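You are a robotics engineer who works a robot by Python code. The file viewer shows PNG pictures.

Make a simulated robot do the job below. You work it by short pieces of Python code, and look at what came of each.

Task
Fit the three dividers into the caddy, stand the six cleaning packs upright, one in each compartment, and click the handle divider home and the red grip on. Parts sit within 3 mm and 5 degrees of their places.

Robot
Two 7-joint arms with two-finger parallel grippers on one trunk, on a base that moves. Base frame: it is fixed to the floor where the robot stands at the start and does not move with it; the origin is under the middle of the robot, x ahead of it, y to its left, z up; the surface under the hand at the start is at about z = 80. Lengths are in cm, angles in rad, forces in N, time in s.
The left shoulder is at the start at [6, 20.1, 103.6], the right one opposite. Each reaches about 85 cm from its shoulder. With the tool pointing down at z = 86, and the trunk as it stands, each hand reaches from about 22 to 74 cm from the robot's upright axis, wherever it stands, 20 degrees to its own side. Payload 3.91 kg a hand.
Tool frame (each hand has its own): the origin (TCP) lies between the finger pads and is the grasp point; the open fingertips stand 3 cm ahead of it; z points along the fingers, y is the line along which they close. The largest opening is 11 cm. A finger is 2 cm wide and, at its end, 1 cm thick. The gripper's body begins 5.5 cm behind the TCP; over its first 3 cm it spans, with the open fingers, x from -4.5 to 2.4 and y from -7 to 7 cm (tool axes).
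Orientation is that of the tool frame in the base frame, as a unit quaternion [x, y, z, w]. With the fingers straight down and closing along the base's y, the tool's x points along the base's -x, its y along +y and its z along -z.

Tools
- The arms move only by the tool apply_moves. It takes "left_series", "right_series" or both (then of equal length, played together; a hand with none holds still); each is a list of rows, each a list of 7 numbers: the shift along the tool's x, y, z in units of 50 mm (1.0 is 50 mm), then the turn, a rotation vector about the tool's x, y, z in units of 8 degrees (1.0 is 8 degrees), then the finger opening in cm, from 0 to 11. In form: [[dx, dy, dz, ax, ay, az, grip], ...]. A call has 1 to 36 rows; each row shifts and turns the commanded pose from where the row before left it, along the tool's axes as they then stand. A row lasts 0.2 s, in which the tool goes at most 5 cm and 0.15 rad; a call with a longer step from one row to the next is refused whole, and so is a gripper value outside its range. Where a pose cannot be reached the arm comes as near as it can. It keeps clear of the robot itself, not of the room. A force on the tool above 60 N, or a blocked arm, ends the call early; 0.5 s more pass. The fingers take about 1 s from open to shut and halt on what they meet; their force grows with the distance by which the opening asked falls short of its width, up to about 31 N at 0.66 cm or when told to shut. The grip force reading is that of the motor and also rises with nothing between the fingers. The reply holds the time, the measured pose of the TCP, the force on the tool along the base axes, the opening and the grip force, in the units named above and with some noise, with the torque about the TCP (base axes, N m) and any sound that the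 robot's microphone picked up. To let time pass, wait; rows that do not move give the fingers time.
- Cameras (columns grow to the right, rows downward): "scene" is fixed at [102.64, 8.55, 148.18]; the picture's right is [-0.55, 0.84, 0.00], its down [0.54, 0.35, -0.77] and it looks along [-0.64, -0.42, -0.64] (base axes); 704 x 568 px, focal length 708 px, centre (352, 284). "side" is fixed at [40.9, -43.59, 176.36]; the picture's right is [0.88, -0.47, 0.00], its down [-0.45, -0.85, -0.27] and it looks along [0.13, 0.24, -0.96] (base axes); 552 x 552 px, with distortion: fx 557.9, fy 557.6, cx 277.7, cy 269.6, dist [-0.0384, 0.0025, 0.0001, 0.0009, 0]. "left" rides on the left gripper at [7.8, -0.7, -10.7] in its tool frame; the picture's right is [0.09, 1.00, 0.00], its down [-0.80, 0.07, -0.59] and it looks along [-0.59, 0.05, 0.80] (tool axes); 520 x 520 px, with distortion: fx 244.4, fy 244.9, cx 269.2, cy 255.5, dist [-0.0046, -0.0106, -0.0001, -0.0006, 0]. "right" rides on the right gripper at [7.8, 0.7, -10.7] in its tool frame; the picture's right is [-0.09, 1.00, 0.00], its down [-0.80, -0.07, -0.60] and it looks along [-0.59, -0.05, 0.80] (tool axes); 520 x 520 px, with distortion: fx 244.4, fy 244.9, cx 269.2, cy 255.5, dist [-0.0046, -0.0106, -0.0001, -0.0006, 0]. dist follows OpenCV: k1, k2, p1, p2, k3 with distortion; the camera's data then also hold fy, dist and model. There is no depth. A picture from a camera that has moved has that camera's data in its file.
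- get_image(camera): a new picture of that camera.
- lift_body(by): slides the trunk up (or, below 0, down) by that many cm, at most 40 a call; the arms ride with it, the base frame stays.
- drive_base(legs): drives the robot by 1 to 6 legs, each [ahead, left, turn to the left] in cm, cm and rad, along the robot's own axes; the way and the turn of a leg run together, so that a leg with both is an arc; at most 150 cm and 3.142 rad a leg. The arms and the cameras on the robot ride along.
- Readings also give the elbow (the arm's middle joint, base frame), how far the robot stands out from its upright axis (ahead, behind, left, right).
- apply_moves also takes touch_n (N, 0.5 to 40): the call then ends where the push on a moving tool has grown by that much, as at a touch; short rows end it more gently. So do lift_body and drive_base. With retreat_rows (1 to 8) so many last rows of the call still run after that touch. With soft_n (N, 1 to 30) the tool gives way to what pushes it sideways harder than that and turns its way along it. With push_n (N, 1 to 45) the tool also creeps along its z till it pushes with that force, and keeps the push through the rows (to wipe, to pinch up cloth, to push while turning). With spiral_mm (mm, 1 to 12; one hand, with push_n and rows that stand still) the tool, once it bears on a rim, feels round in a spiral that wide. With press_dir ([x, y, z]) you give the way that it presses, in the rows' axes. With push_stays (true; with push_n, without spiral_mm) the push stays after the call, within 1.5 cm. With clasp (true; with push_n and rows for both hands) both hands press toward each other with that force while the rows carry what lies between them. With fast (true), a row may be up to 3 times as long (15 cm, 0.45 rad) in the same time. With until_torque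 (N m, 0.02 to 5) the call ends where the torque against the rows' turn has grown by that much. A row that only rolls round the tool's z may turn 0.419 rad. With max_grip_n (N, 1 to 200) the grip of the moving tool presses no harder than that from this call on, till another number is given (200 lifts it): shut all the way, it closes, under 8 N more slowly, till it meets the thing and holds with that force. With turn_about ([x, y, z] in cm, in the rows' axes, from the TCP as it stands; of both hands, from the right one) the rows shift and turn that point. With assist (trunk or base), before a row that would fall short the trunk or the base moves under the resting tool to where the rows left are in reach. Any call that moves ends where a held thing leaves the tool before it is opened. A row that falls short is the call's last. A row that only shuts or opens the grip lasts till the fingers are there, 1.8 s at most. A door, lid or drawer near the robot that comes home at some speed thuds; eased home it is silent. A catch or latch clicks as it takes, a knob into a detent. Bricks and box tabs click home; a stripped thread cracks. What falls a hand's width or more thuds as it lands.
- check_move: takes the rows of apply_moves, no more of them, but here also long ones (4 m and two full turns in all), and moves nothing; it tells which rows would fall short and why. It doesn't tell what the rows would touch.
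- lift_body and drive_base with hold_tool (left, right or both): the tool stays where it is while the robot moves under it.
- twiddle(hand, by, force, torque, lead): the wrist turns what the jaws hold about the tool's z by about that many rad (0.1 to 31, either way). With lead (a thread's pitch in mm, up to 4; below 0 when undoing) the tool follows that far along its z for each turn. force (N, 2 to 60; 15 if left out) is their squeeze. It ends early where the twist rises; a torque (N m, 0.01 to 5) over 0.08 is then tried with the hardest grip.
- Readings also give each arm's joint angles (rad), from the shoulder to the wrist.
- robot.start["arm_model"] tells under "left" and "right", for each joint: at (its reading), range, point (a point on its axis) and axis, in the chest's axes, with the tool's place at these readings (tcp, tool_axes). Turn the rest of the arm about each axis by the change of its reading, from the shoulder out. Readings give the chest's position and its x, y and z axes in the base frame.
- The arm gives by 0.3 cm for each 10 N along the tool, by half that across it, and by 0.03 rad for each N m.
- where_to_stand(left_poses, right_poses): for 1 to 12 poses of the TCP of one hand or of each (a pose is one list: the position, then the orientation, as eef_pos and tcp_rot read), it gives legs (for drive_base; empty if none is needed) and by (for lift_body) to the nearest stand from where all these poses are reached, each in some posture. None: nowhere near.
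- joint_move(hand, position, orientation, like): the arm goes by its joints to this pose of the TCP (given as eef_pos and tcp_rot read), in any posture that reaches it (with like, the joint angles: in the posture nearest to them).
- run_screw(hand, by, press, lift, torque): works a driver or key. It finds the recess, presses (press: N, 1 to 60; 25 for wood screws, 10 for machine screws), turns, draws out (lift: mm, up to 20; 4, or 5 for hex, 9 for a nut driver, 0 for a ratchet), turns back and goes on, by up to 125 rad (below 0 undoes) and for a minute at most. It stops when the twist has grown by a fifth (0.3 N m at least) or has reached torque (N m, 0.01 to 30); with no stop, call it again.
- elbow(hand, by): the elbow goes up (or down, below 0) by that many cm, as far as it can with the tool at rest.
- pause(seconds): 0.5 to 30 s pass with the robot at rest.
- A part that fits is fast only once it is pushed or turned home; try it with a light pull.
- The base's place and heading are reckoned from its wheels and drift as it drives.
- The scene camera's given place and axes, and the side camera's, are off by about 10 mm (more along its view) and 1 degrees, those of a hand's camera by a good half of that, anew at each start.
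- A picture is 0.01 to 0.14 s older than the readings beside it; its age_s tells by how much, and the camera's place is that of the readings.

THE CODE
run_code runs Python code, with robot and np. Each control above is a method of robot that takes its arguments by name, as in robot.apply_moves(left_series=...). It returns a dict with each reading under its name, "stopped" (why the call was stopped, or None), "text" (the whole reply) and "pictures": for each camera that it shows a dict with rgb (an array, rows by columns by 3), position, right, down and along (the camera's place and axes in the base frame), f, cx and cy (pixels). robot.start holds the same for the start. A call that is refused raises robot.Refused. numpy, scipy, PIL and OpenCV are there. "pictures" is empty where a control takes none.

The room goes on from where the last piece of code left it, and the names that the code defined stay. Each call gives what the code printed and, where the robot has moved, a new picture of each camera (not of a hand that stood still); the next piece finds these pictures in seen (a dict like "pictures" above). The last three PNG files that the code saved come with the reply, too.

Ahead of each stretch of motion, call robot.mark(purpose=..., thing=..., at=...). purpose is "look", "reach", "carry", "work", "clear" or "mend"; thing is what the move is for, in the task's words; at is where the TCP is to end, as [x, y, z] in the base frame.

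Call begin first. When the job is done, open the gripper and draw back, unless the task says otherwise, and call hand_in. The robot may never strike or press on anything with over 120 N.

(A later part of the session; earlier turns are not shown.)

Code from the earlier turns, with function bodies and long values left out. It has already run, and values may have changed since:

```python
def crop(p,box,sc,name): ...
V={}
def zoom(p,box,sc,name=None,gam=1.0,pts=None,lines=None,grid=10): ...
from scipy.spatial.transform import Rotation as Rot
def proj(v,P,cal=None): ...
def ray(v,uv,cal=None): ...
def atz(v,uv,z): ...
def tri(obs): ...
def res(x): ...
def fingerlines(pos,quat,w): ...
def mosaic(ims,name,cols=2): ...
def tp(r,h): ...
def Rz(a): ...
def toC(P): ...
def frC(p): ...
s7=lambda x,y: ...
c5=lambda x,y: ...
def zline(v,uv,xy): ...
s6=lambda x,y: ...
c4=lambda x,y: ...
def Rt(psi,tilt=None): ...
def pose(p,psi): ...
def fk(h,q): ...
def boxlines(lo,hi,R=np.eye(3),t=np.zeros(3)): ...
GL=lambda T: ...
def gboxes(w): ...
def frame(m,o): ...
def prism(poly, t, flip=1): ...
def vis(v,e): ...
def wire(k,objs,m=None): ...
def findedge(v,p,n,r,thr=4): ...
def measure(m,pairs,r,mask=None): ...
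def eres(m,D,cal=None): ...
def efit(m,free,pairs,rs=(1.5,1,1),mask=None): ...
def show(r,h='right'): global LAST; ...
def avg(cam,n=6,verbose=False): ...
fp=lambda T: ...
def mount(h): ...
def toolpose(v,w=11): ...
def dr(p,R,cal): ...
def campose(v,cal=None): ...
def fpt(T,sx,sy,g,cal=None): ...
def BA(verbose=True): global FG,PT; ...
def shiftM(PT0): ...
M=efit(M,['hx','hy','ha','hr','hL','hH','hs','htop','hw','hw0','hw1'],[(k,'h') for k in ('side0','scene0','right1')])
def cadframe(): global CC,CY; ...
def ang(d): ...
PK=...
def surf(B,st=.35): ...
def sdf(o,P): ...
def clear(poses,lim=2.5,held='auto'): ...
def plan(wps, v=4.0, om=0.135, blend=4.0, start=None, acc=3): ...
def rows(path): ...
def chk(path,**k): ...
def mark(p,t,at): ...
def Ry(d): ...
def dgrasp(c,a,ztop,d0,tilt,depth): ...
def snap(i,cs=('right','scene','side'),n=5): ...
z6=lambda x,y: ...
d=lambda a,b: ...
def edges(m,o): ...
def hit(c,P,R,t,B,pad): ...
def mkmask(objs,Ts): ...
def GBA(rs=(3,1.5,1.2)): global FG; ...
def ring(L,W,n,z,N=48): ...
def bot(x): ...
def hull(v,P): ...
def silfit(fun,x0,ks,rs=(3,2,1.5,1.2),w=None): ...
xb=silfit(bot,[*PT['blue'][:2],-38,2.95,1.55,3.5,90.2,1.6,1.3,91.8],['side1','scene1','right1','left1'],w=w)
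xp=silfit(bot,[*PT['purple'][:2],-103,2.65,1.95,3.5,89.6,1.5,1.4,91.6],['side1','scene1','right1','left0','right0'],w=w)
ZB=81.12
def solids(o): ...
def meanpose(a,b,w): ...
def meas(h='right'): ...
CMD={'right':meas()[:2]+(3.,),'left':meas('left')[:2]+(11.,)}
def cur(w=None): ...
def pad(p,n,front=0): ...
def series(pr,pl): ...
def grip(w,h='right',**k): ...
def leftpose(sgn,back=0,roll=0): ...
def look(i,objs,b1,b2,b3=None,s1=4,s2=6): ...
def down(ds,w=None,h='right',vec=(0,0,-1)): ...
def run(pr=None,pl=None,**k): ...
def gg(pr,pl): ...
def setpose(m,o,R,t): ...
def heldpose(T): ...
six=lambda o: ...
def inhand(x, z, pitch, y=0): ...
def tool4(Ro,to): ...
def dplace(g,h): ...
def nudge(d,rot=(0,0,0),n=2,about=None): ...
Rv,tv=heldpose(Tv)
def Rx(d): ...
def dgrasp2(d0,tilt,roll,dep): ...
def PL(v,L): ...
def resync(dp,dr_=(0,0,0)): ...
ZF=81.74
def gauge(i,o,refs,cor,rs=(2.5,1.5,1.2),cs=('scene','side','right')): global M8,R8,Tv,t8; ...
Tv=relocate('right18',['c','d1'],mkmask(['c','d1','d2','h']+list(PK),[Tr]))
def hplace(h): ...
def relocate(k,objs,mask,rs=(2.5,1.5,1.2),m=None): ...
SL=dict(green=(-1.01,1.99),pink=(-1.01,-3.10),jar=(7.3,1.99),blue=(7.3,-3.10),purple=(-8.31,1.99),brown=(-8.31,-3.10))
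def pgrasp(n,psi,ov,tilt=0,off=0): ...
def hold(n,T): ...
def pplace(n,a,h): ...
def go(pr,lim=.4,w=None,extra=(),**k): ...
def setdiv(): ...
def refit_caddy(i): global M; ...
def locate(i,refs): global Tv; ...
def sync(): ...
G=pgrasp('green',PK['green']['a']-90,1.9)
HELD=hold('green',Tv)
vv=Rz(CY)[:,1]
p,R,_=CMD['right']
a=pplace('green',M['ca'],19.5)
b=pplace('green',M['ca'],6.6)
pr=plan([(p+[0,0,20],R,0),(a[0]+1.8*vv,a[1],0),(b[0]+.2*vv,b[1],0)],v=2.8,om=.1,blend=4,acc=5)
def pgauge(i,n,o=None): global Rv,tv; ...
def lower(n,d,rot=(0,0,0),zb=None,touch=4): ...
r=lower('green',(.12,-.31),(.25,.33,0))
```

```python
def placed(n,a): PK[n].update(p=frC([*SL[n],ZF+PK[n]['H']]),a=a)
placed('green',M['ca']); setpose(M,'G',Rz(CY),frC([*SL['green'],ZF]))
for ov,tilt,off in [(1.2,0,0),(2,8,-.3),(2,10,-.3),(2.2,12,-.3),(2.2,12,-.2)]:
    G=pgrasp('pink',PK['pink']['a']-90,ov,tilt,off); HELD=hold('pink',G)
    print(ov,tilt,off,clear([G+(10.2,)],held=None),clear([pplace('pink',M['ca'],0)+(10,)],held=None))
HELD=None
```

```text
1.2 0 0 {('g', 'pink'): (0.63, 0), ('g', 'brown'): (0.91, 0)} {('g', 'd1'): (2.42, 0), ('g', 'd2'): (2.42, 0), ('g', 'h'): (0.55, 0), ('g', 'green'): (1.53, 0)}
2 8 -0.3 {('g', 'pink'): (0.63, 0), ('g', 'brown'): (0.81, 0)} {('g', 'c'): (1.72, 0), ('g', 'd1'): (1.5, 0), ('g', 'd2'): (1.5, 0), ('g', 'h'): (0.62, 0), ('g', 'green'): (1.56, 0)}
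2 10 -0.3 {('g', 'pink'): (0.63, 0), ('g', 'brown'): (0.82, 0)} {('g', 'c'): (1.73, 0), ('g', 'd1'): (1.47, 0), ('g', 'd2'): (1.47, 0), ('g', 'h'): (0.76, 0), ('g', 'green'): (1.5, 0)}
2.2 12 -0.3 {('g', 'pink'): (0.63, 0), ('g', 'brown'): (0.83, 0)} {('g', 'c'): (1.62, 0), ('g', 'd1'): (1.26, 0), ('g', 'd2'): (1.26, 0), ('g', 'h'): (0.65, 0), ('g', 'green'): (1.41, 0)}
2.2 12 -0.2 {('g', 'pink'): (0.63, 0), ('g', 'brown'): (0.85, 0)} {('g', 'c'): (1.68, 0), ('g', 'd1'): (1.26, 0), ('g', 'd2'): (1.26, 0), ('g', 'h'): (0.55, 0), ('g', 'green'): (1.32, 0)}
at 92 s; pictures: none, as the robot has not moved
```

```python
G=pgrasp('pink',PK['pink']['a']-90,1.85,9.5,-.33)
p,R,_=CMD['right']
pr=plan([(p+[0,0,12]+.3*vv,R,10.2),(G[0]+[1.5,1.5,11.5],G[1],10.2),(G[0]+[0,0,3.3],G[1],10.2)],start=(p,R,10.2),v=3,om=.12,blend=3,acc=4)
mark('clear','scouring powder box',p+[0,0,11]); grip(10.2)
mark('reach','soap flakes box',G[0]); go(pr); snap(26)
refit_caddy(26); locate(26,['c','P'])
look(26,['c','P','h','G'],(60,0,520,340),(200,200,430,470),None,2,4)
```

```text
t 93.1 pos [55.47, -26.05, 92.82] psi -111.35 z [ 0.003  0.009 -1.   ] F [0.1, -0.6, 0.4] T [0.03, 0.02, 0.01] w 10.15 0.0 q [0.476, 0.382, -0.318, 1.948, -0.22, 0.595, 1.854] stop None
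  | right_mean force: [0.1, 0.2, -1.14]
  | right joints allow a turn about the tool's z of: [2.269, -5.585]
  | stops so far: 1, the hardest at 65 N
   right meas [ 55.424 -26.107  92.794] err [ 0.096 -0.076  0.018] [0.041 0.164 0.031]
16 {('g', 'd1'): (2.27, 0), ('g', 'd2'): (2.26, 0), ('g', 'h'): (0.53, 0), ('g', 'green'): (0.61, 1), ('g', 'pink'): (1.45, 15), ('g', 'brown'): (1.39, 15)} every row is in reach
t 96.6 pos [39.99, -37.22, 94.9] psi -91.53 z [ 0.002  0.166 -0.986] F [-0.1, 0.0, 0.4] T [0.01, -0.01, 0.01] w 10.15 0.1 q [0.723, 0.161, -0.71, 2.128, 0.244, 0.691, 0.497] stop None
  | right joints allow a turn about the tool's z of: [3.316, -3.665]
  | stops so far: 1, the hardest at 65 N
   right meas [ 39.921 -37.305  94.918] err [-0.    -0.127 -0.016] [ 0.05   0.13  -0.026]
{'cx': 55.561, 'cy': -28.18, 'ca': -21.26}
[('scene26', 'c', 202, 0.11), ('side26', 'c', 149, 0.09)]
reloc [-0.016  0.067 -0.088] [ 0.139 -0.067  0.018] [0.08, 0.26]
tool [ 39.852 -37.294  94.833] [-0.069 -0.116 -0.101] [ 0.163  0.066 -0.051]
at 97 s; pictures: scene, right, left, side, a.png, b.png
```

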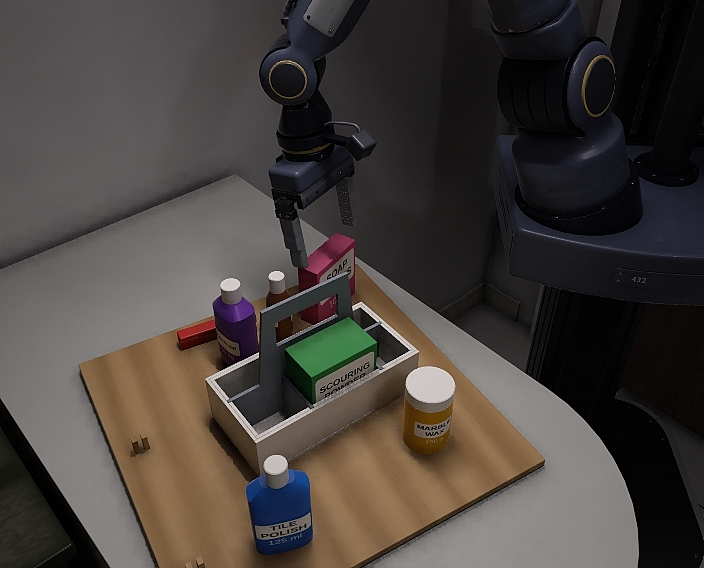

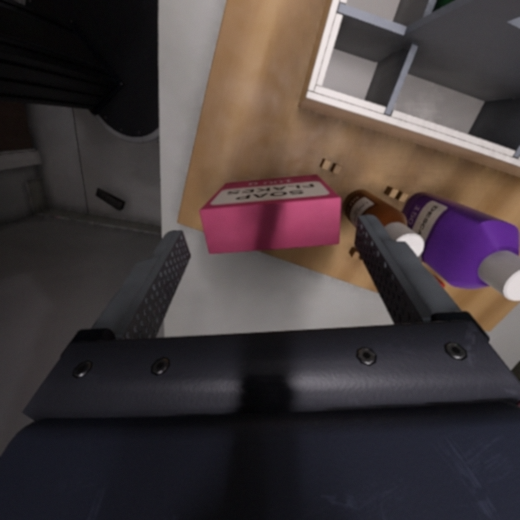

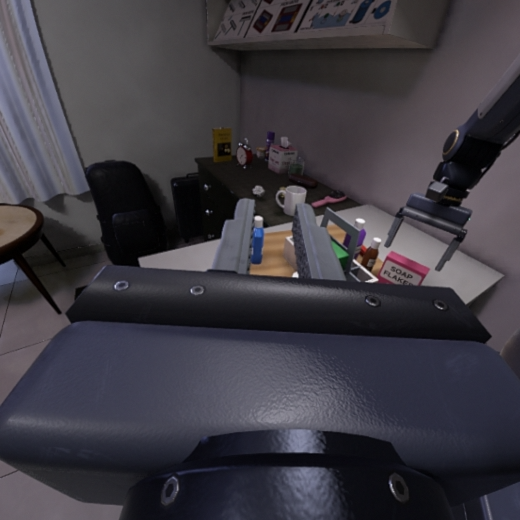

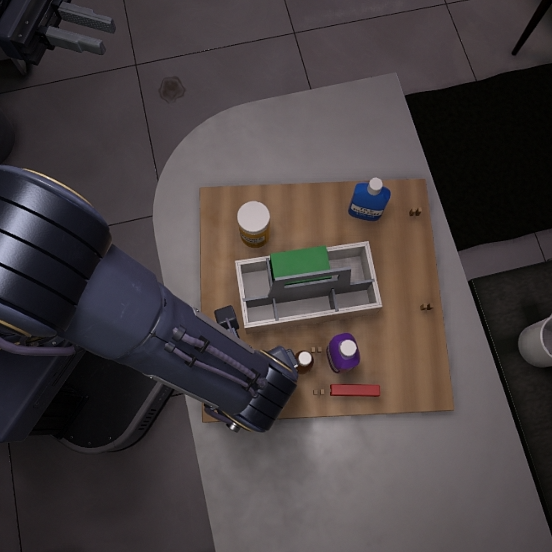

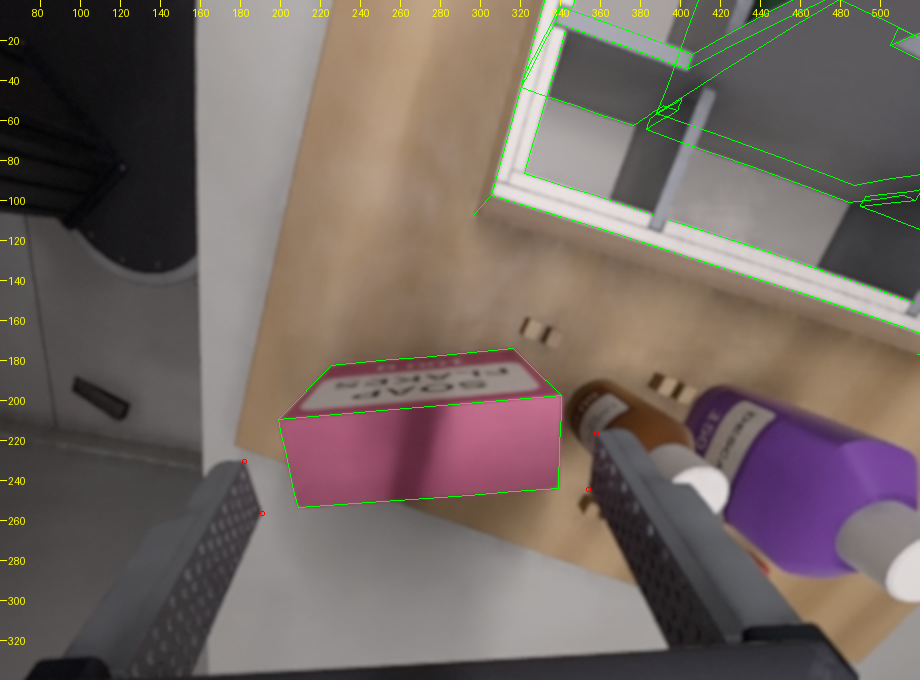

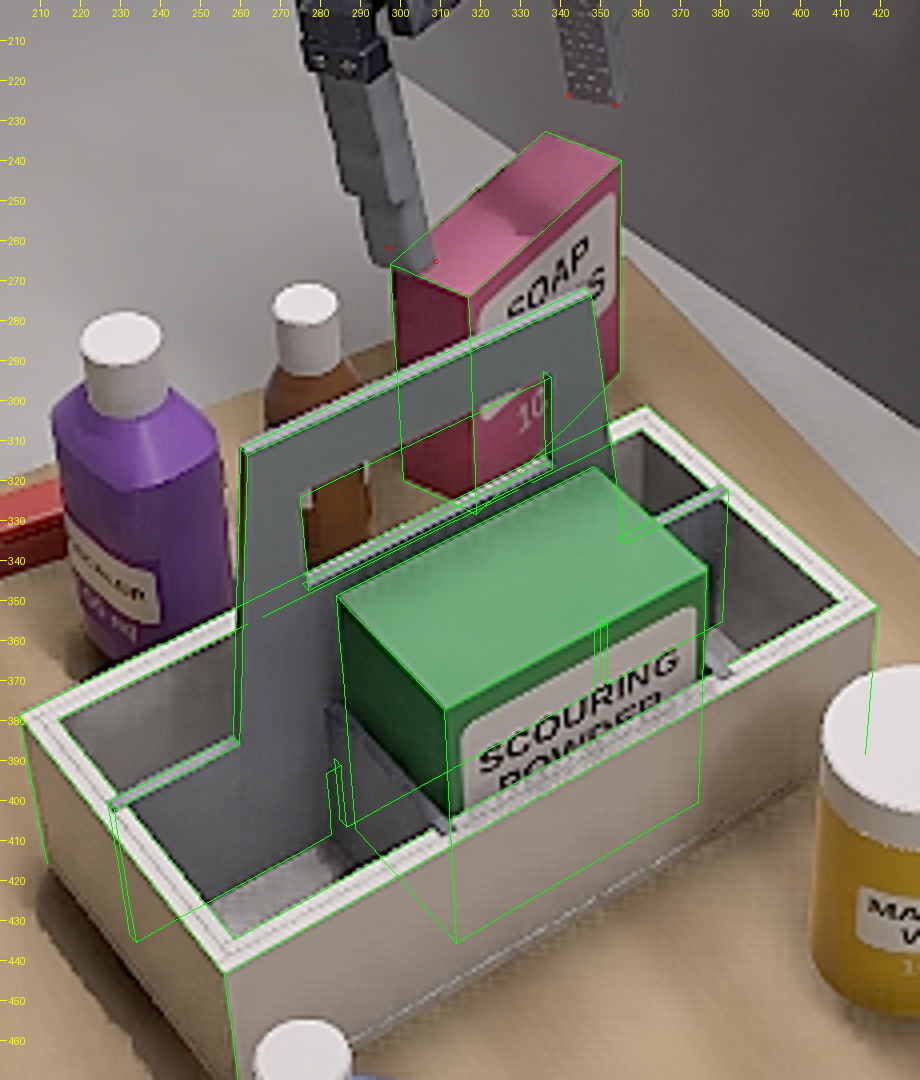

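```python
sync(); run(plan([G+(9.8,)],v=1.2)); r=grip(0.,max_grip_n=18); assert 8.5<r['right_grip_width']<9.15
snap(27,cs=('right',)); locate(27,['P','c']); HELD=hold('pink',Tv); print(HELD[2],np.degrees(Rot.from_matrix(HELD[1]).as_euler('ZYX'))); sync()
vv=Rz(CY)[:,1]; uu=Rz(CY)[:,0]; p,R,_=CMD['right']; a=pplace('pink',M['ca'],12); b=pplace('pink',M['ca'],6.6)
pr=plan([(p+[0,0,13],R,0),(a[0]-1.2*vv,a[1],0),(b[0]-.2*vv,b[1],0)],v=2.8,om=.1,blend=3,acc=4)
mark('carry','soap flakes box',pplace('pink',M['ca'],0)[0]); go(pr,.35,8.95); snap(28)
pgauge(28,'pink','P'); look(28,['c','P','h'],(60,60,460,340),(200,250,430,470),None,3,4)
```

```text
t 98.0 pos [40.04, -37.09, 91.61] psi -91.70 z [ 0.002  0.166 -0.986] F [-0.3, -0.1, -0.7] T [0.0, 0.0, 0.02] w 9.86 0.1 q [0.801, 0.274, -0.654, 2.136, 0.389, 0.604, 0.367] stop None
  | right joints allow a turn about the tool's z of: [3.316, -4.189]
  | stops so far: 1, the hardest at 65 N
   right meas [ 40.078 -37.12   91.686] err [0.157 0.058 0.052] [ 0.073  0.171 -0.118]
t 99.2 pos [40.04, -37.11, 91.65] psi -91.69 z [ 0.001  0.162 -0.987] F [1.3, -1.0, 1.1] T [0.0, 0.03, 0.01] w 8.86 15.7 q [0.798, 0.272, -0.656, 2.138, 0.386, 0.6, 0.37] stop None
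  | right_mean force: [0.48, -0.04, 0.78]
  | right joints allow a turn about the tool's z of: [3.316, -4.189]
  | stops so far: 1, the hardest at 65 N
   right meas [ 40.059 -37.152  91.657] err [0.137 0.026 0.023] [-0.156  0.196 -0.14 ]
reloc [-0.109  0.025 -0.021] [ 0.276 -0.054  0.048] [0.22, 0.13]
tool [ 39.984 -37.113  91.614] [ 0.063  0.065 -0.02 ] [ 0.128  0.115 -0.094]
[ 0.26  -0.06   1.174] [ 89.888   0.101 170.375]
15 {('g', 'brown'): (1.37, 0), ('held', 'h'): (0.43, 14), ('held', 'green'): (1.07, 14), ('g', 'h'): (0.95, 14), ('held', 'c'): (0.86, 14), ('held', 'd1'): (0.87, 14), ('held', 'd2'): (0.87, 14)} every row is in reach
t 102.5 pos [53.52, -31.37, 98.96] psi -111.08 z [ 0.06   0.162 -0.985] F [-0.5, 0.6, -0.7] T [-0.03, -0.02, 0.02] w 8.86 15.6 q [0.513, 0.199, -0.499, 1.909, 0.112, 0.789, 1.356] stop None
  | right joints allow a turn about the tool's z of: [2.443, -4.538]
  | stops so far: 1, the hardest at 65 N
   right meas [ 53.438 -31.35   98.959] err [ 0.122 -0.016  0.125] [ 0.274 -0.103  0.308]
reloc [0.015 0.035 0.02 ] [ 0.105 -0.046 -0.097] [0.08, 0.28]
tool [ 53.372 -31.269  98.967] [0.056 0.065 0.133] [ 0.344 -0.135  0.246]
bottom [-0.983 -3.152 88.476] top [-0.983 -3.212 97.856] yaw 0.24601927474233065 want (-1.01, -3.1)
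{'Px': 53.59, 'Py': -30.875, 'Pz': 88.503, 'Pa': -20.846, 'Pp': -0.557, 'Pr': -0.207}
[('scene28', 'P', 36, 0.16), ('right28', 'P', 88, 0.08)]
fit bottom [-0.86  -3.227 88.503] top [-0.952 -3.193 97.882] yaw 0.41401208437095605
at 102 s; pictures: scene, right, left, side, a.png, b.png
```

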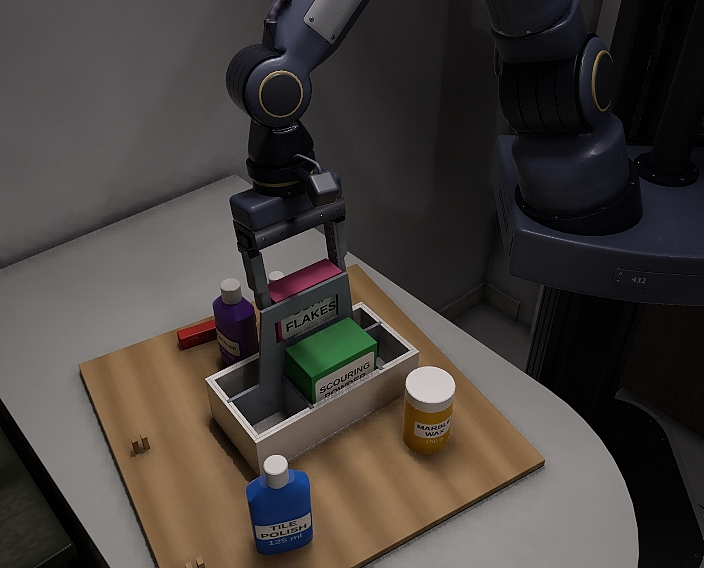

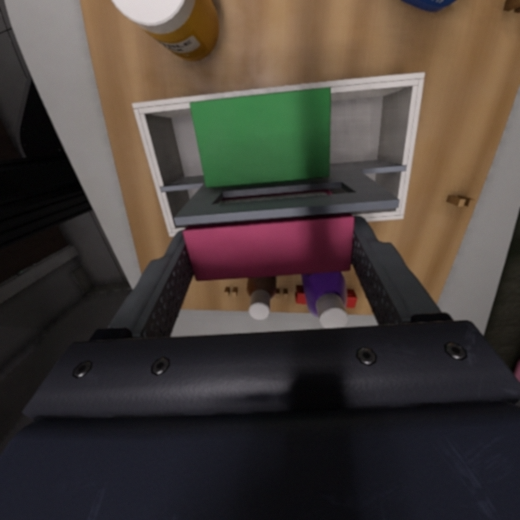

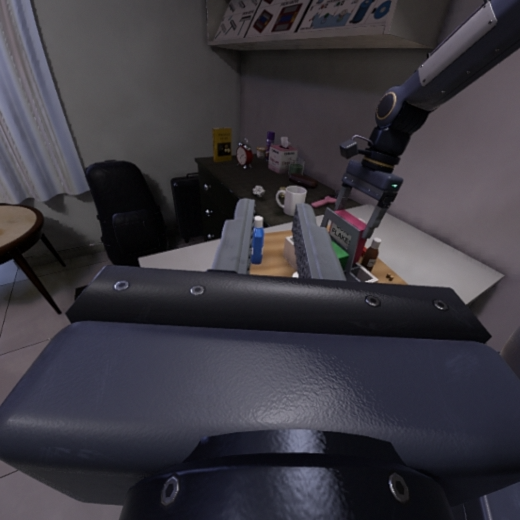

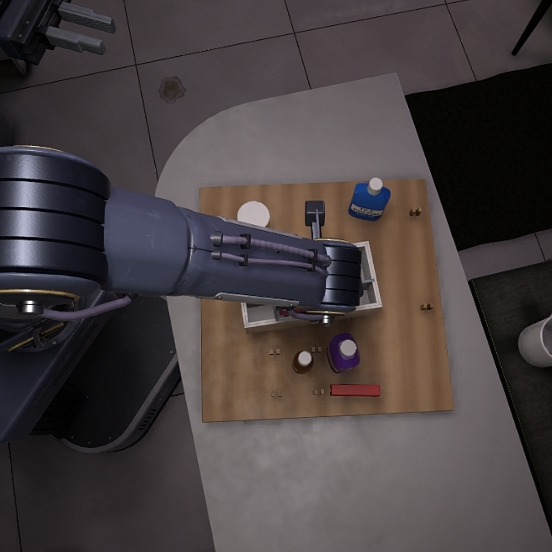

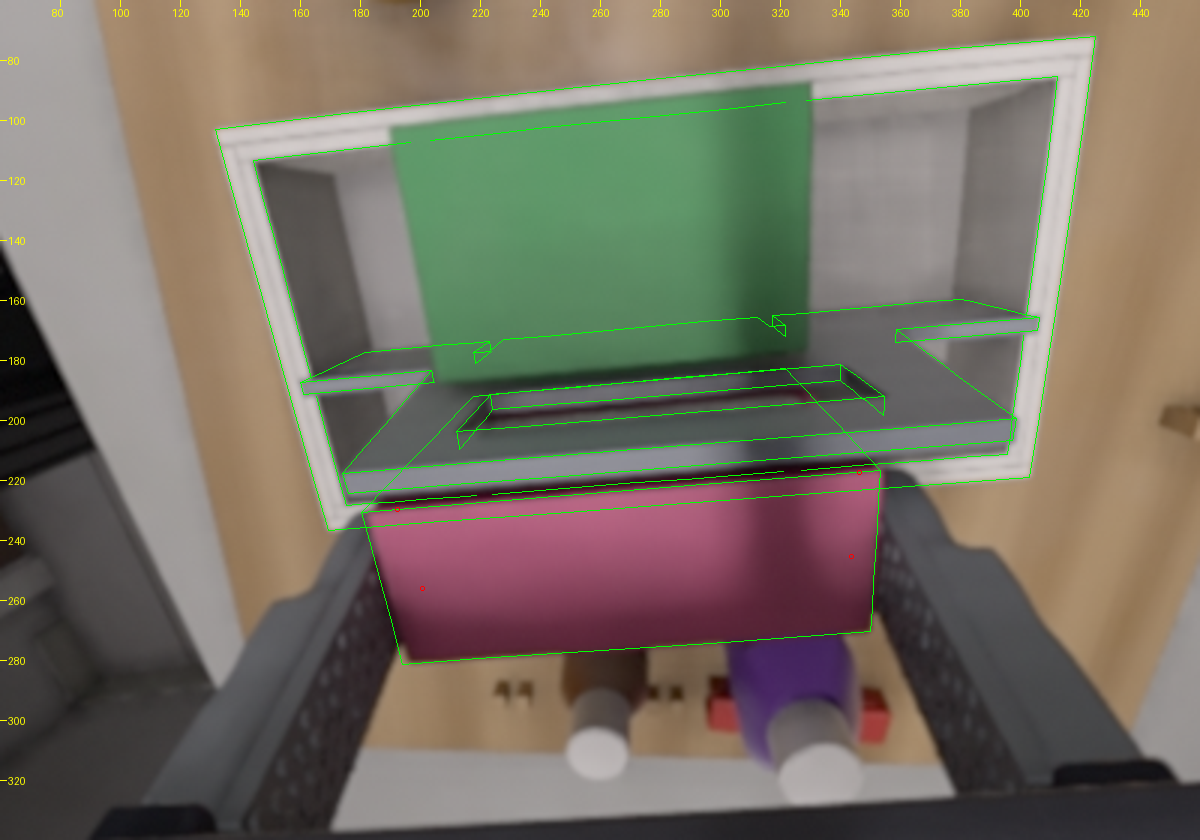

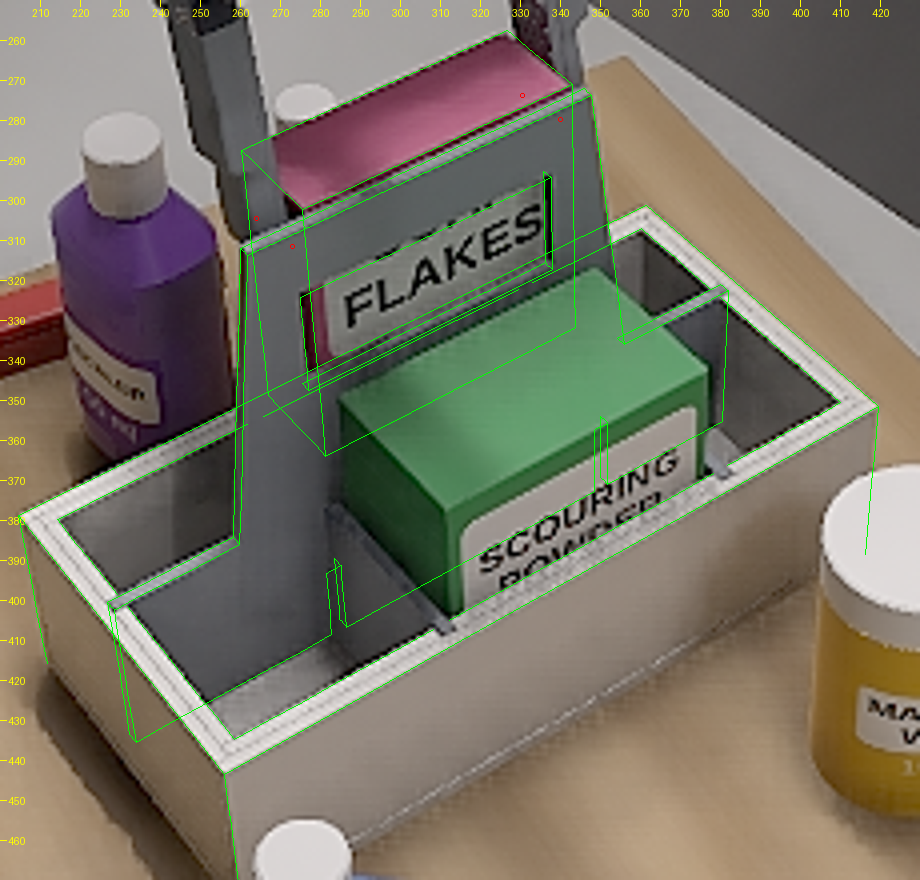

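```python
sync(); r=lower('pink',(-.07,.08),(0,.15,-.3),touch=3.5)
```

```text
t 106.9 pos [53.43, -31.26, 92.31] psi -111.58 z [ 0.061  0.162 -0.985] F [0.2, 0.0, -0.1] T [0.03, 0.01, -0.02] w 8.86 15.6 q [0.621, 0.367, -0.447, 1.943, 0.26, 0.607, 1.211] stop stopped in row 20 (right hand): the force on the tool changed by as much as was asked; the commanded pose now lies on the row's line, as far along as the tool got
  | right joints allow a turn about the tool's z of: [2.443, -5.411]
  | stops so far: 1, the hardest at 65 N
  | stopped in row 20 (right hand): the force on the tool changed by as much as was asked; the commanded pose now lies on the row's line, as far along as the tool got
   right meas [ 53.386 -31.295  92.243] err [ 0.007 -0.092 -0.001] [-0.04  -0.057 -0.172]
travel 6.720525902711685 expected 6.73635877503925
at 107 s; pictures: scene, right, side
```

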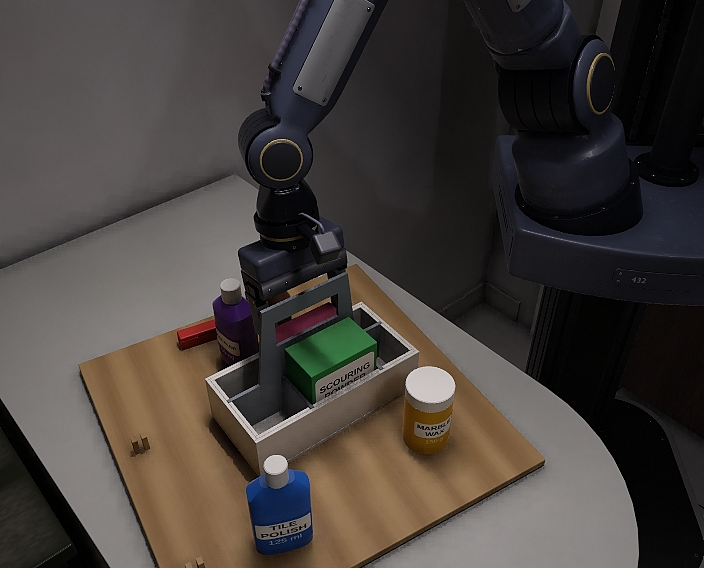

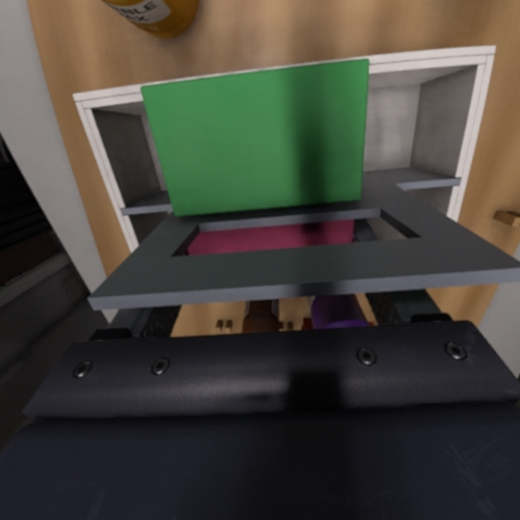

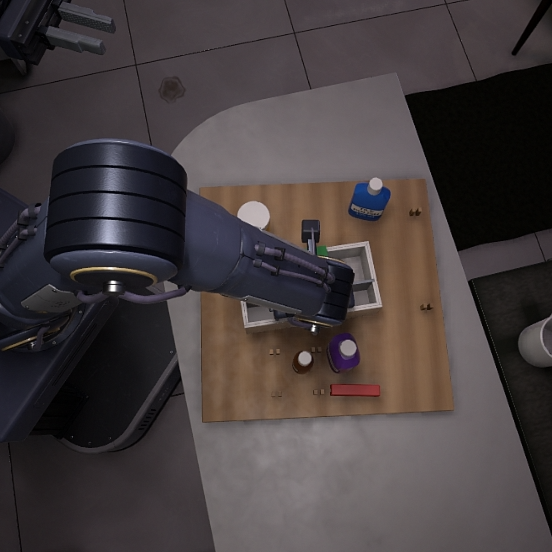

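```python
placed('pink',M['ca']); setpose(M,'P',Rz(CY),frC([*SL['pink'],ZF])); HELD=None
def bot(x): return np.r_[ring(x[3],x[4],x[5],ZB+.1),ring(x[3],x[4],x[5],x[6]),ring(x[7],x[8],2.3,x[9])]@Rz(np.radians(x[2])).T+[x[0],x[1],0]
def cyl(x): return np.r_[ring(x[2],x[2],2,x[3]),ring(x[2],x[2],2,x[3]-x[4])]+[x[0],x[1],0]
w=[1,1,.05,1,1,.5,.5,1,1,1]
xp=silfit(bot,xp,['side26','scene26','right1','right19','right22','right26','right23'],w=w)
cp=silfit(cyl,[*xp[:2],1.22,93.5,1.9],['side26','scene26','right1','right19','right22','right23'])
pb=atz(V['scene17'],(90+747/4,290+700/4),93.6); print(pb)
xb0=xb.copy(); xb0[:2]=pb[:2]
xb=silfit(bot,xb0,['side26','scene26','right17','right18','right19','right11'],w=w,rs=(4,3,2,1.5,1.2))
cb=silfit(cyl,[*xb[:2],1.1,93.6,1.9],['side26','scene26','right17','right18','right19'])
cn=silfit(cyl,[*PK['brown']['p'][:2],1.0,91.5,1.9],['side19','scene19','right1','right19','right22'])
cj=silfit(cyl,[*PK['jar']['p'][:2],2.66,89.97,8.85],['side26','scene26','right1','right19','right22','right25'])
mosaic([zoom(V[k],b,s,gam=.7,lines=hull(V[k],bot(x))+hull(V[k],cyl(c))) for k,b,s,x,c in [('side26',(335,170,400,235),7,xb,cb),('scene26',(235,450,335,560),4,xb,cb),('right17',(60,0,210,130),3,xb,cb),('right23',(0,0,220,130),2,xp,cp),('right22',(100,190,215,305),4,xp,cp),('right26',(395,180,520,305),4,xp,cp)]],'a.png',3)
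```

```text
[  54.64   -40.771 -105.705    2.705    1.98     3.144   89.984    1.26     1.089   91.637] 0.2941491329377044
[ 54.638 -40.791   1.211  93.503   2.128] 0.19102435837194776
[ 72.559 -20.502  93.6  ]
[ 72.617 -20.597 -42.331   2.974   1.582   3.325  90.073   0.724   1.132  91.787] 0.2653749381665236
[ 72.618 -20.603   1.105  93.548   2.1  ] 0.2528634338863185
[ 48.448 -38.711   1.01   91.393   2.155] 0.22918271444653016
[ 53.248 -14.337   2.672  90.071   8.787] 0.234868873820389
at 107 s; pictures: a.png
```

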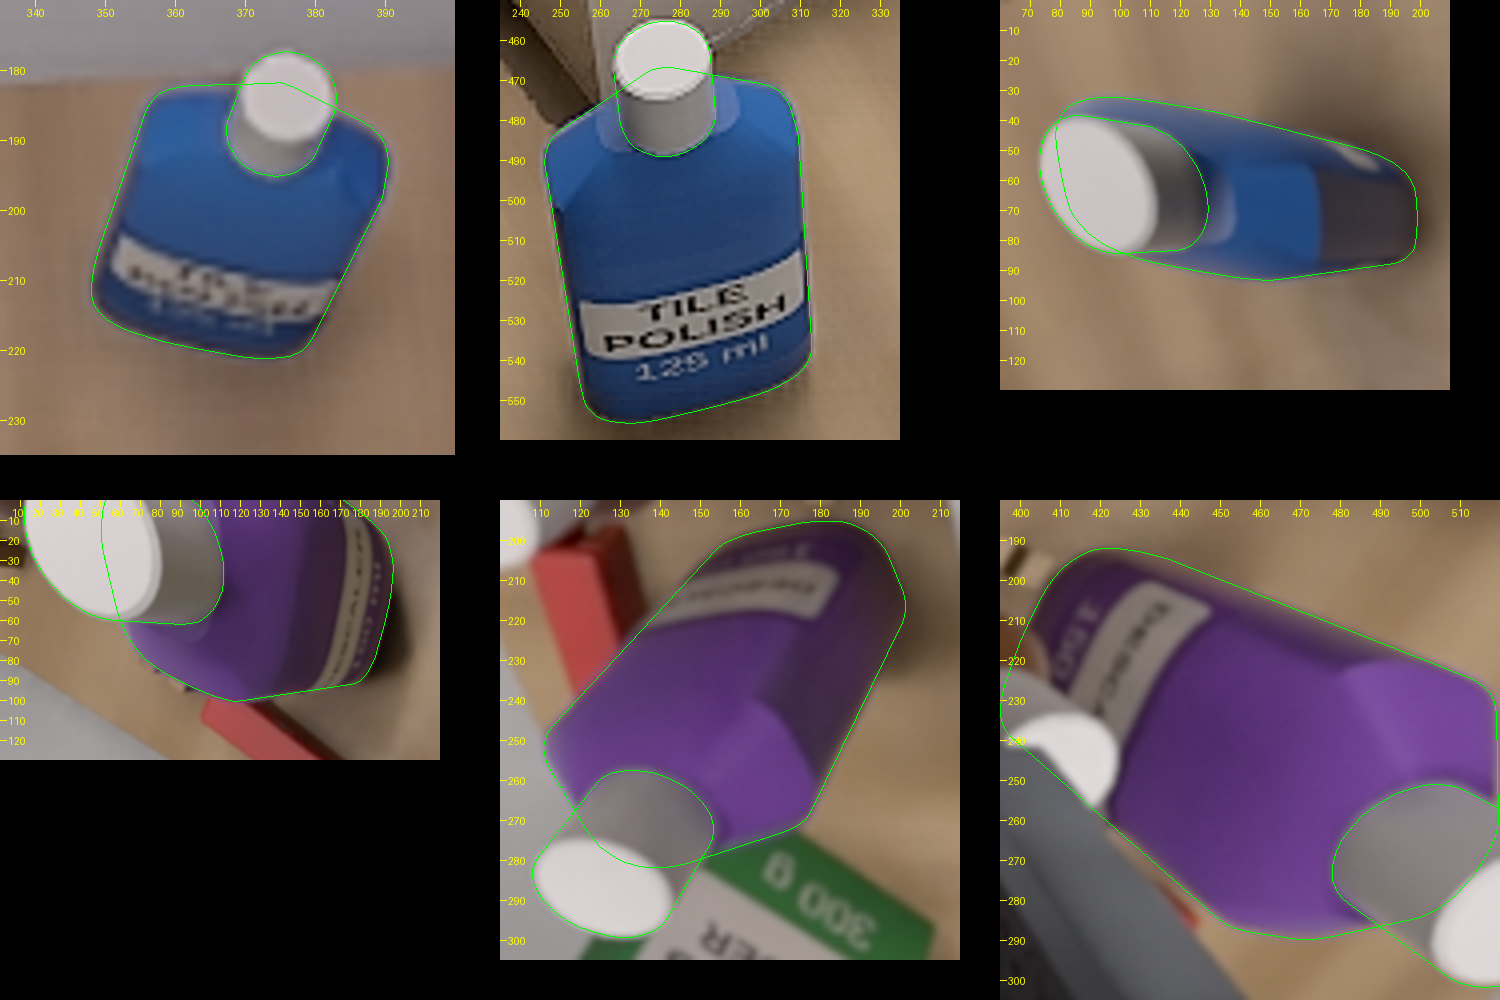

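```python
PK['purple'].update(p=np.r_[(xp[:2]+cp[:2])/2,93.5],a=xp[2],H=93.5-ZB,L=2.68,W=1.97)
PK['blue'].update(p=np.r_[xb[:2],93.55],a=xb[2],H=93.55-ZB)
PK['brown'].update(p=np.r_[cn[:2],91.43],H=91.43-ZB); PK['jar'].update(p=np.r_[cj[:2],90.03],H=90.03-ZB)
G=pgrasp('purple',PK['purple']['a'],1.7)
HELD=hold('purple',G); print(clear([G+(4,)],held=None),clear([pplace('purple',M['ca']-90,0)+(3.8,)])); HELD=None
p,R,_=CMD['right']
pr=plan([(p+[0,0,5]-.6*vv,R,10.),(G[0]+[0,2.5,6.5],G[1],4.2),(G[0]+[0,0,3.0],G[1],4.2)],start=(p,R,10.),v=2,om=.1,blend=2,acc=3)
mark('clear','soap flakes box',p+[0,0,5]); grip(10.)
mark('reach','descaler bottle',G[0]); go(pr); snap(29)
refit_caddy(29); locate(29,['c','P','h'])
def lookb(i,n,x,c,b1,b2,R=None,t=None,s1=3,s2=5):
    k=PK[n]; R=Rz(np.radians(k['a'])) if R is None else R; t=k['p'] if t is None else t; Ps=[]
    if x is not None: y=np.array(x); y[:3]=0; Ps.append(bot(y)-[0,0,ZB+k['H']])
    for cc in c: y=np.array(cc,float); y[:2]=0; Ps.append(cyl(y)-[0,0,ZB+k['H']])
    T=toolpose(V['right%d'%i],V['right%d'%i]['w'])
    for cam,b,s,f in (('right',b1,s1,'a.png'),('scene',b2,s2,'b.png')):
        v=V[cam+str(i)]; zoom(v,b,s,f,gam=.7,grid=20,lines=wire(v,['c'])+sum([hull(v,P@R.T+t) for P in Ps],[]),pts=proj(v,fp(T)))
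lookb(29,'purple',xp,[cp],(100,0,440,340),(170,210,330,400))
```

```text
{('g', 'brown'): (2.22, 0), ('g', 'purple'): (0.34, 0)} {('g', 'h'): (1.9, 0), ('g', 'green'): (0.8, 0), ('held', 'c'): (0.23, 0), ('held', 'd2'): (0.21, 0), ('held', 'h'): (0.22, 0), ('held', 'green'): (0.86, 0), ('held', 'pink'): (1.61, 0)}
t 107.6 pos [53.27, -31.23, 92.23] psi -111.57 z [ 0.058  0.162 -0.985] F [0.2, 0.4, 0.6] T [0.0, -0.02, -0.01] w 9.98 0.1 q [0.621, 0.368, -0.447, 1.939, 0.258, 0.611, 1.211] stop None
  | right_mean force: [0.16, -0.01, -0.49]
  | right joints allow a turn about the tool's z of: [2.443, -5.411]
  | stops so far: 1, the hardest at 65 N
   right meas [ 53.249 -31.327  92.274] err [-0.129 -0.124  0.03 ] [-0.042  0.017 -0.194]
12 {('g', 'c'): (1.81, 0), ('g', 'd1'): (1.59, 0), ('g', 'd2'): (1.64, 0), ('g', 'h'): (0.78, 0), ('g', 'green'): (1.5, 0), ('g', 'pink'): (0.46, 0), ('g', 'purple'): (1.58, 11)} every row is in reach
t 110.3 pos [54.54, -40.67, 97.89] psi -105.60 z [-0.004 -0.005 -1.   ] F [0.1, -0.1, -1.2] T [-0.02, 0.0, 0.02] w 4.58 0.1 q [0.616, 0.33, -0.565, 1.712, 0.03, 0.827, 1.203] stop None
  | right joints allow a turn about the tool's z of: [2.618, -4.538]
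  | stops so far: 1, the hardest at 65 N
   right meas [ 54.452 -40.707  97.868] err [-0.187  0.074  0.068] [-0.304  0.268  0.014]
{'cx': 55.56, 'cy': -28.185, 'ca': -21.259}
[('scene29', 'c', 201, 0.1), ('side29', 'c', 60, 0.23)]
reloc [-0.006 -0.02   0.058] [ 0.097 -0.09   0.072] [0.14, 0.25, 0.56]
tool [ 54.384 -40.749  97.888] [-0.255  0.032  0.088] [-0.212  0.242 -0.009]
at 110 s; pictures: scene, right, left, side, a.png, b.png
```

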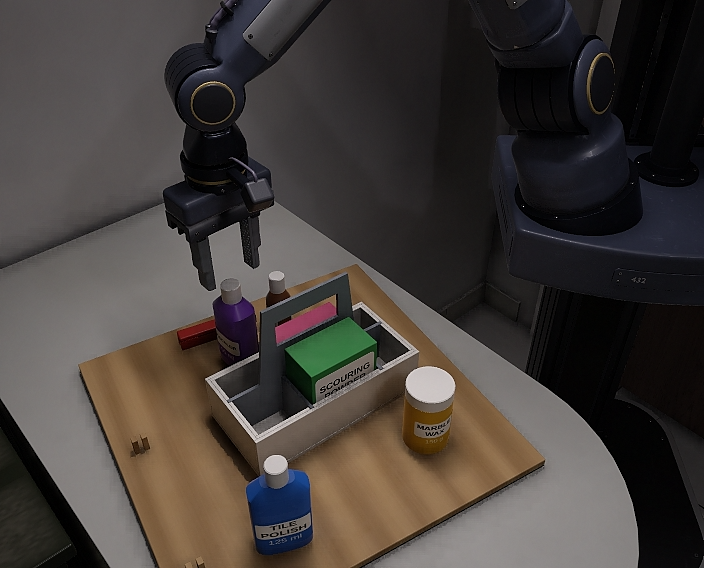

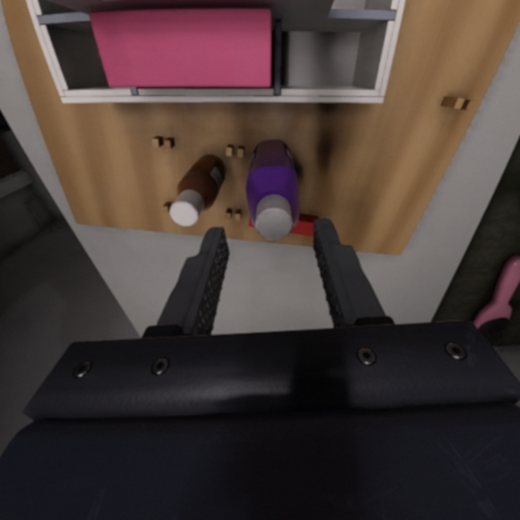

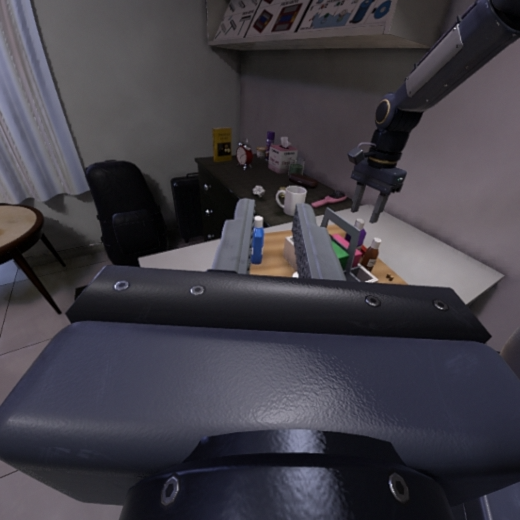

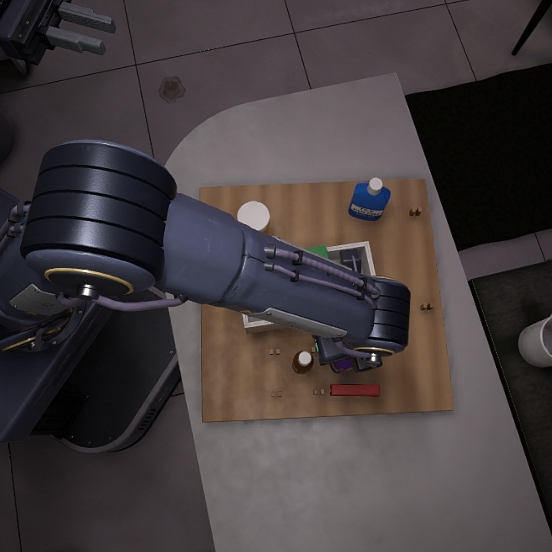

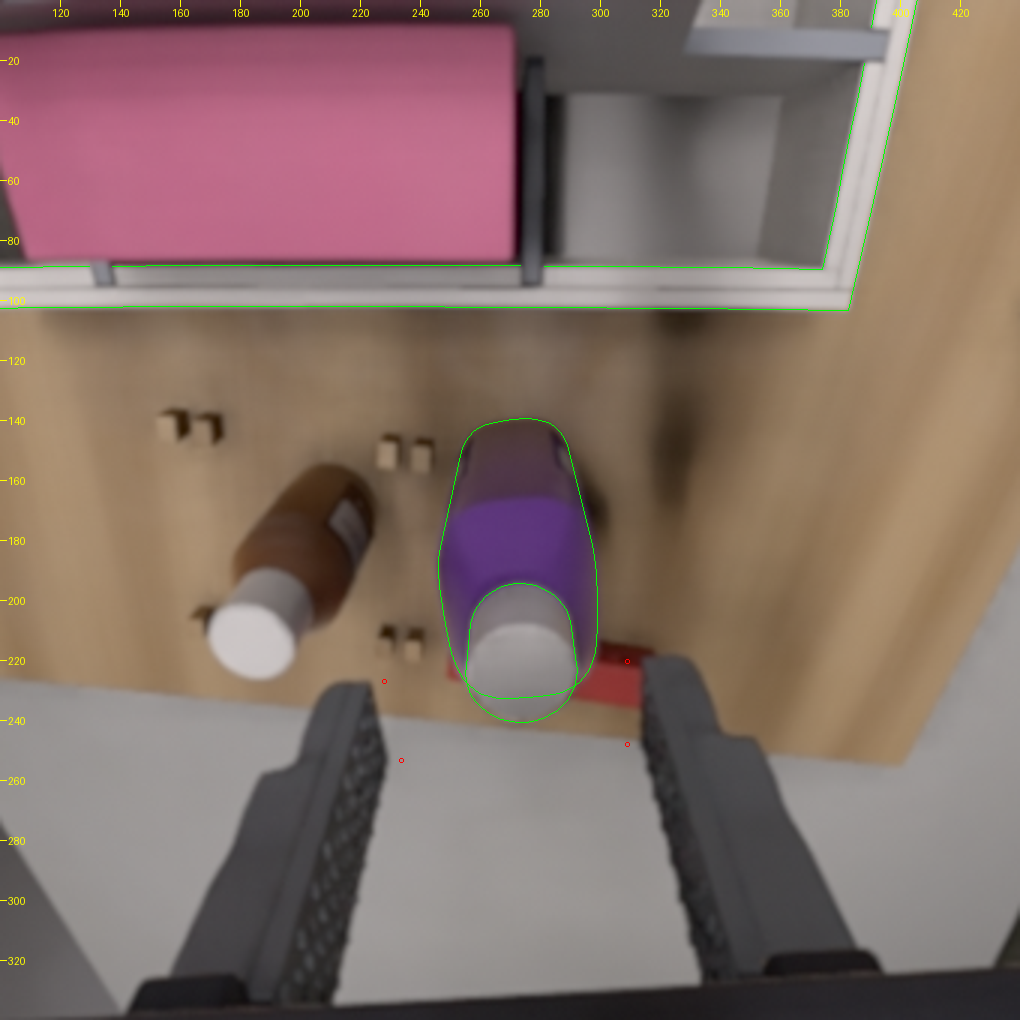

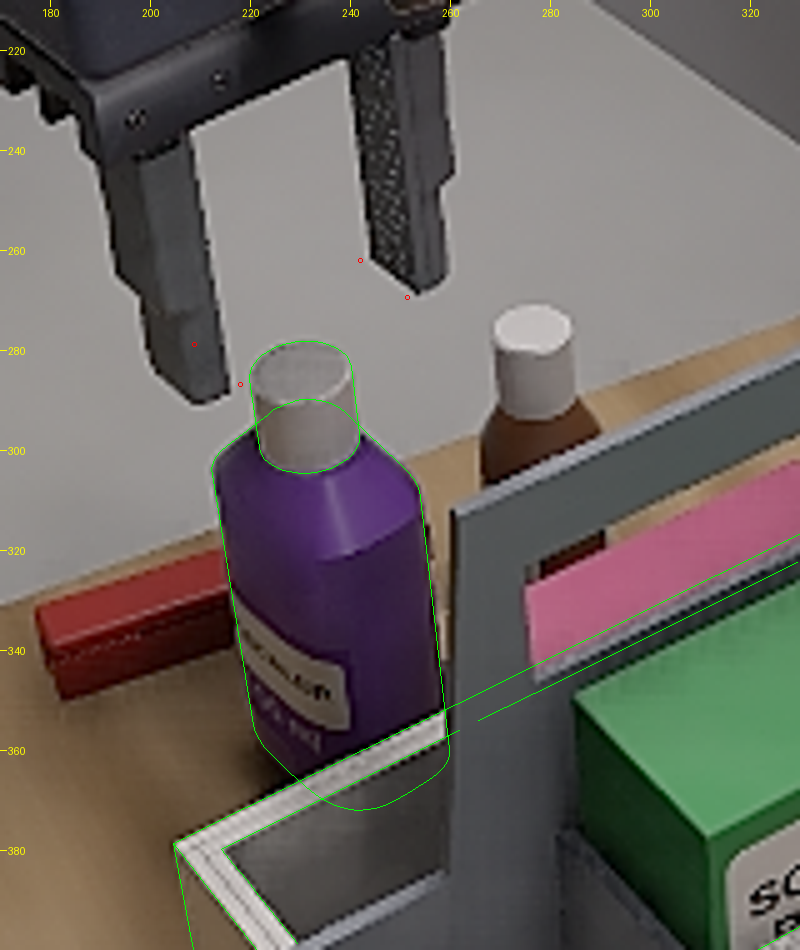

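```python
sync(); run(plan([(G[0]+[0,0,1.8],G[1],4.),G+(3.6,)],v=1.2,blend=.6)); r=grip(0.,max_grip_n=24); assert 2.0<r['right_grip_width']<2.7
snap(30,cs=('right',)); locate(30,['P','c']); HELD=hold('purple',Tv); print(HELD[2],np.degrees(Rot.from_matrix(HELD[1]).as_euler('ZYX'))); HELD[2][1]=0; sync()
p,R,_=CMD['right']; A=M['ca']-90; a=pplace('purple',A,12); b=pplace('purple',A,6.6)
pr=plan([(p+[0,0,13.5],R,0),(a[0]-2*uu-6*vv+[0,0,.5],a[1],0),(a[0]-1*uu-[0,0,1.5],a[1],0),b+(0,)],v=2.6,om=.1,blend=3,acc=4)
mark('carry','descaler bottle',pplace('purple',A,0)[0]); go(pr,.5,2.4); snap(31)
pgauge(31,'purple'); lookb(31,'purple',xp,[cp],(180,60,360,300),(320,250,440,400),Rv,tv,4,6)
```

```text
t 111.8 pos [54.95, -40.66, 94.91] psi -105.78 z [ 0.002 -0.003 -1.   ] F [-0.1, 0.2, -0.6] T [-0.01, 0.0, 0.01] w 3.56 0.1 q [0.654, 0.401, -0.545, 1.723, 0.079, 0.745, 1.168] stop None
  | right joints allow a turn about the tool's z of: [2.618, -5.061]
  | stops so far: 1, the hardest at 65 N
   right meas [ 54.829 -40.73   94.854] err [0.19  0.051 0.054] [-0.336 -0.114 -0.055]
t 112.7 pos [54.91, -40.69, 94.94] psi -105.69 z [ 0.006 -0.005 -1.   ] F [-1.1, 0.1, 0.5] T [-0.03, -0.05, 0.0] w 2.34 21.0 q [0.66, 0.398, -0.541, 1.724, 0.084, 0.745, 1.161] stop None
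  | right_mean force: [0.07, 0.27, 0.12]
  | right joints allow a turn about the tool's z of: [2.618, -5.061]
  | stops so far: 1, the hardest at 65 N
   right meas [ 54.769 -40.691  94.827] err [0.13  0.09  0.027] [-0.308 -0.361  0.028]
reloc [ 0.092 -0.016  0.15 ] [ 0.046  0.106 -0.008] [0.09, 0.16]
tool [ 54.699 -40.698  94.863] [0.06  0.082 0.063] [-0.273 -0.248  0.03 ]
[-0.091 -0.043  1.363] [-179.97    -0.196  179.688]
19 {('held', 'r'): (1.7, 2), ('held', 'h'): (0.31, 18), ('held', 'green'): (0.86, 18), ('held', 'pink'): (1.6, 18), ('held', 'c'): (0.89, 18), ('held', 'd2'): (0.86, 18), ('g', 'h'): (2.34, 18)} every row is in reach
Traceback (most recent call last):
  File "code60", line 6, in <module>
    mark('carry','descaler bottle',pplace('purple',A,0)[0]); go(pr,.5,2.4); snap(31)
                                                             ~~^^^^^^^^^^^
  File "code51", line 12, in go
    assert t=='every row is in reach' and min([v[0] for v in c.values()]+[9])>lim
           ^^^^^^^^^^^^^^^^^^^^^^^^^^^^^^^^^^^^^^^^^^^^^^^^^^^^^^^^^^^^^^^^^^^^^^
AssertionError
at 113 s; pictures: scene, right, side
```

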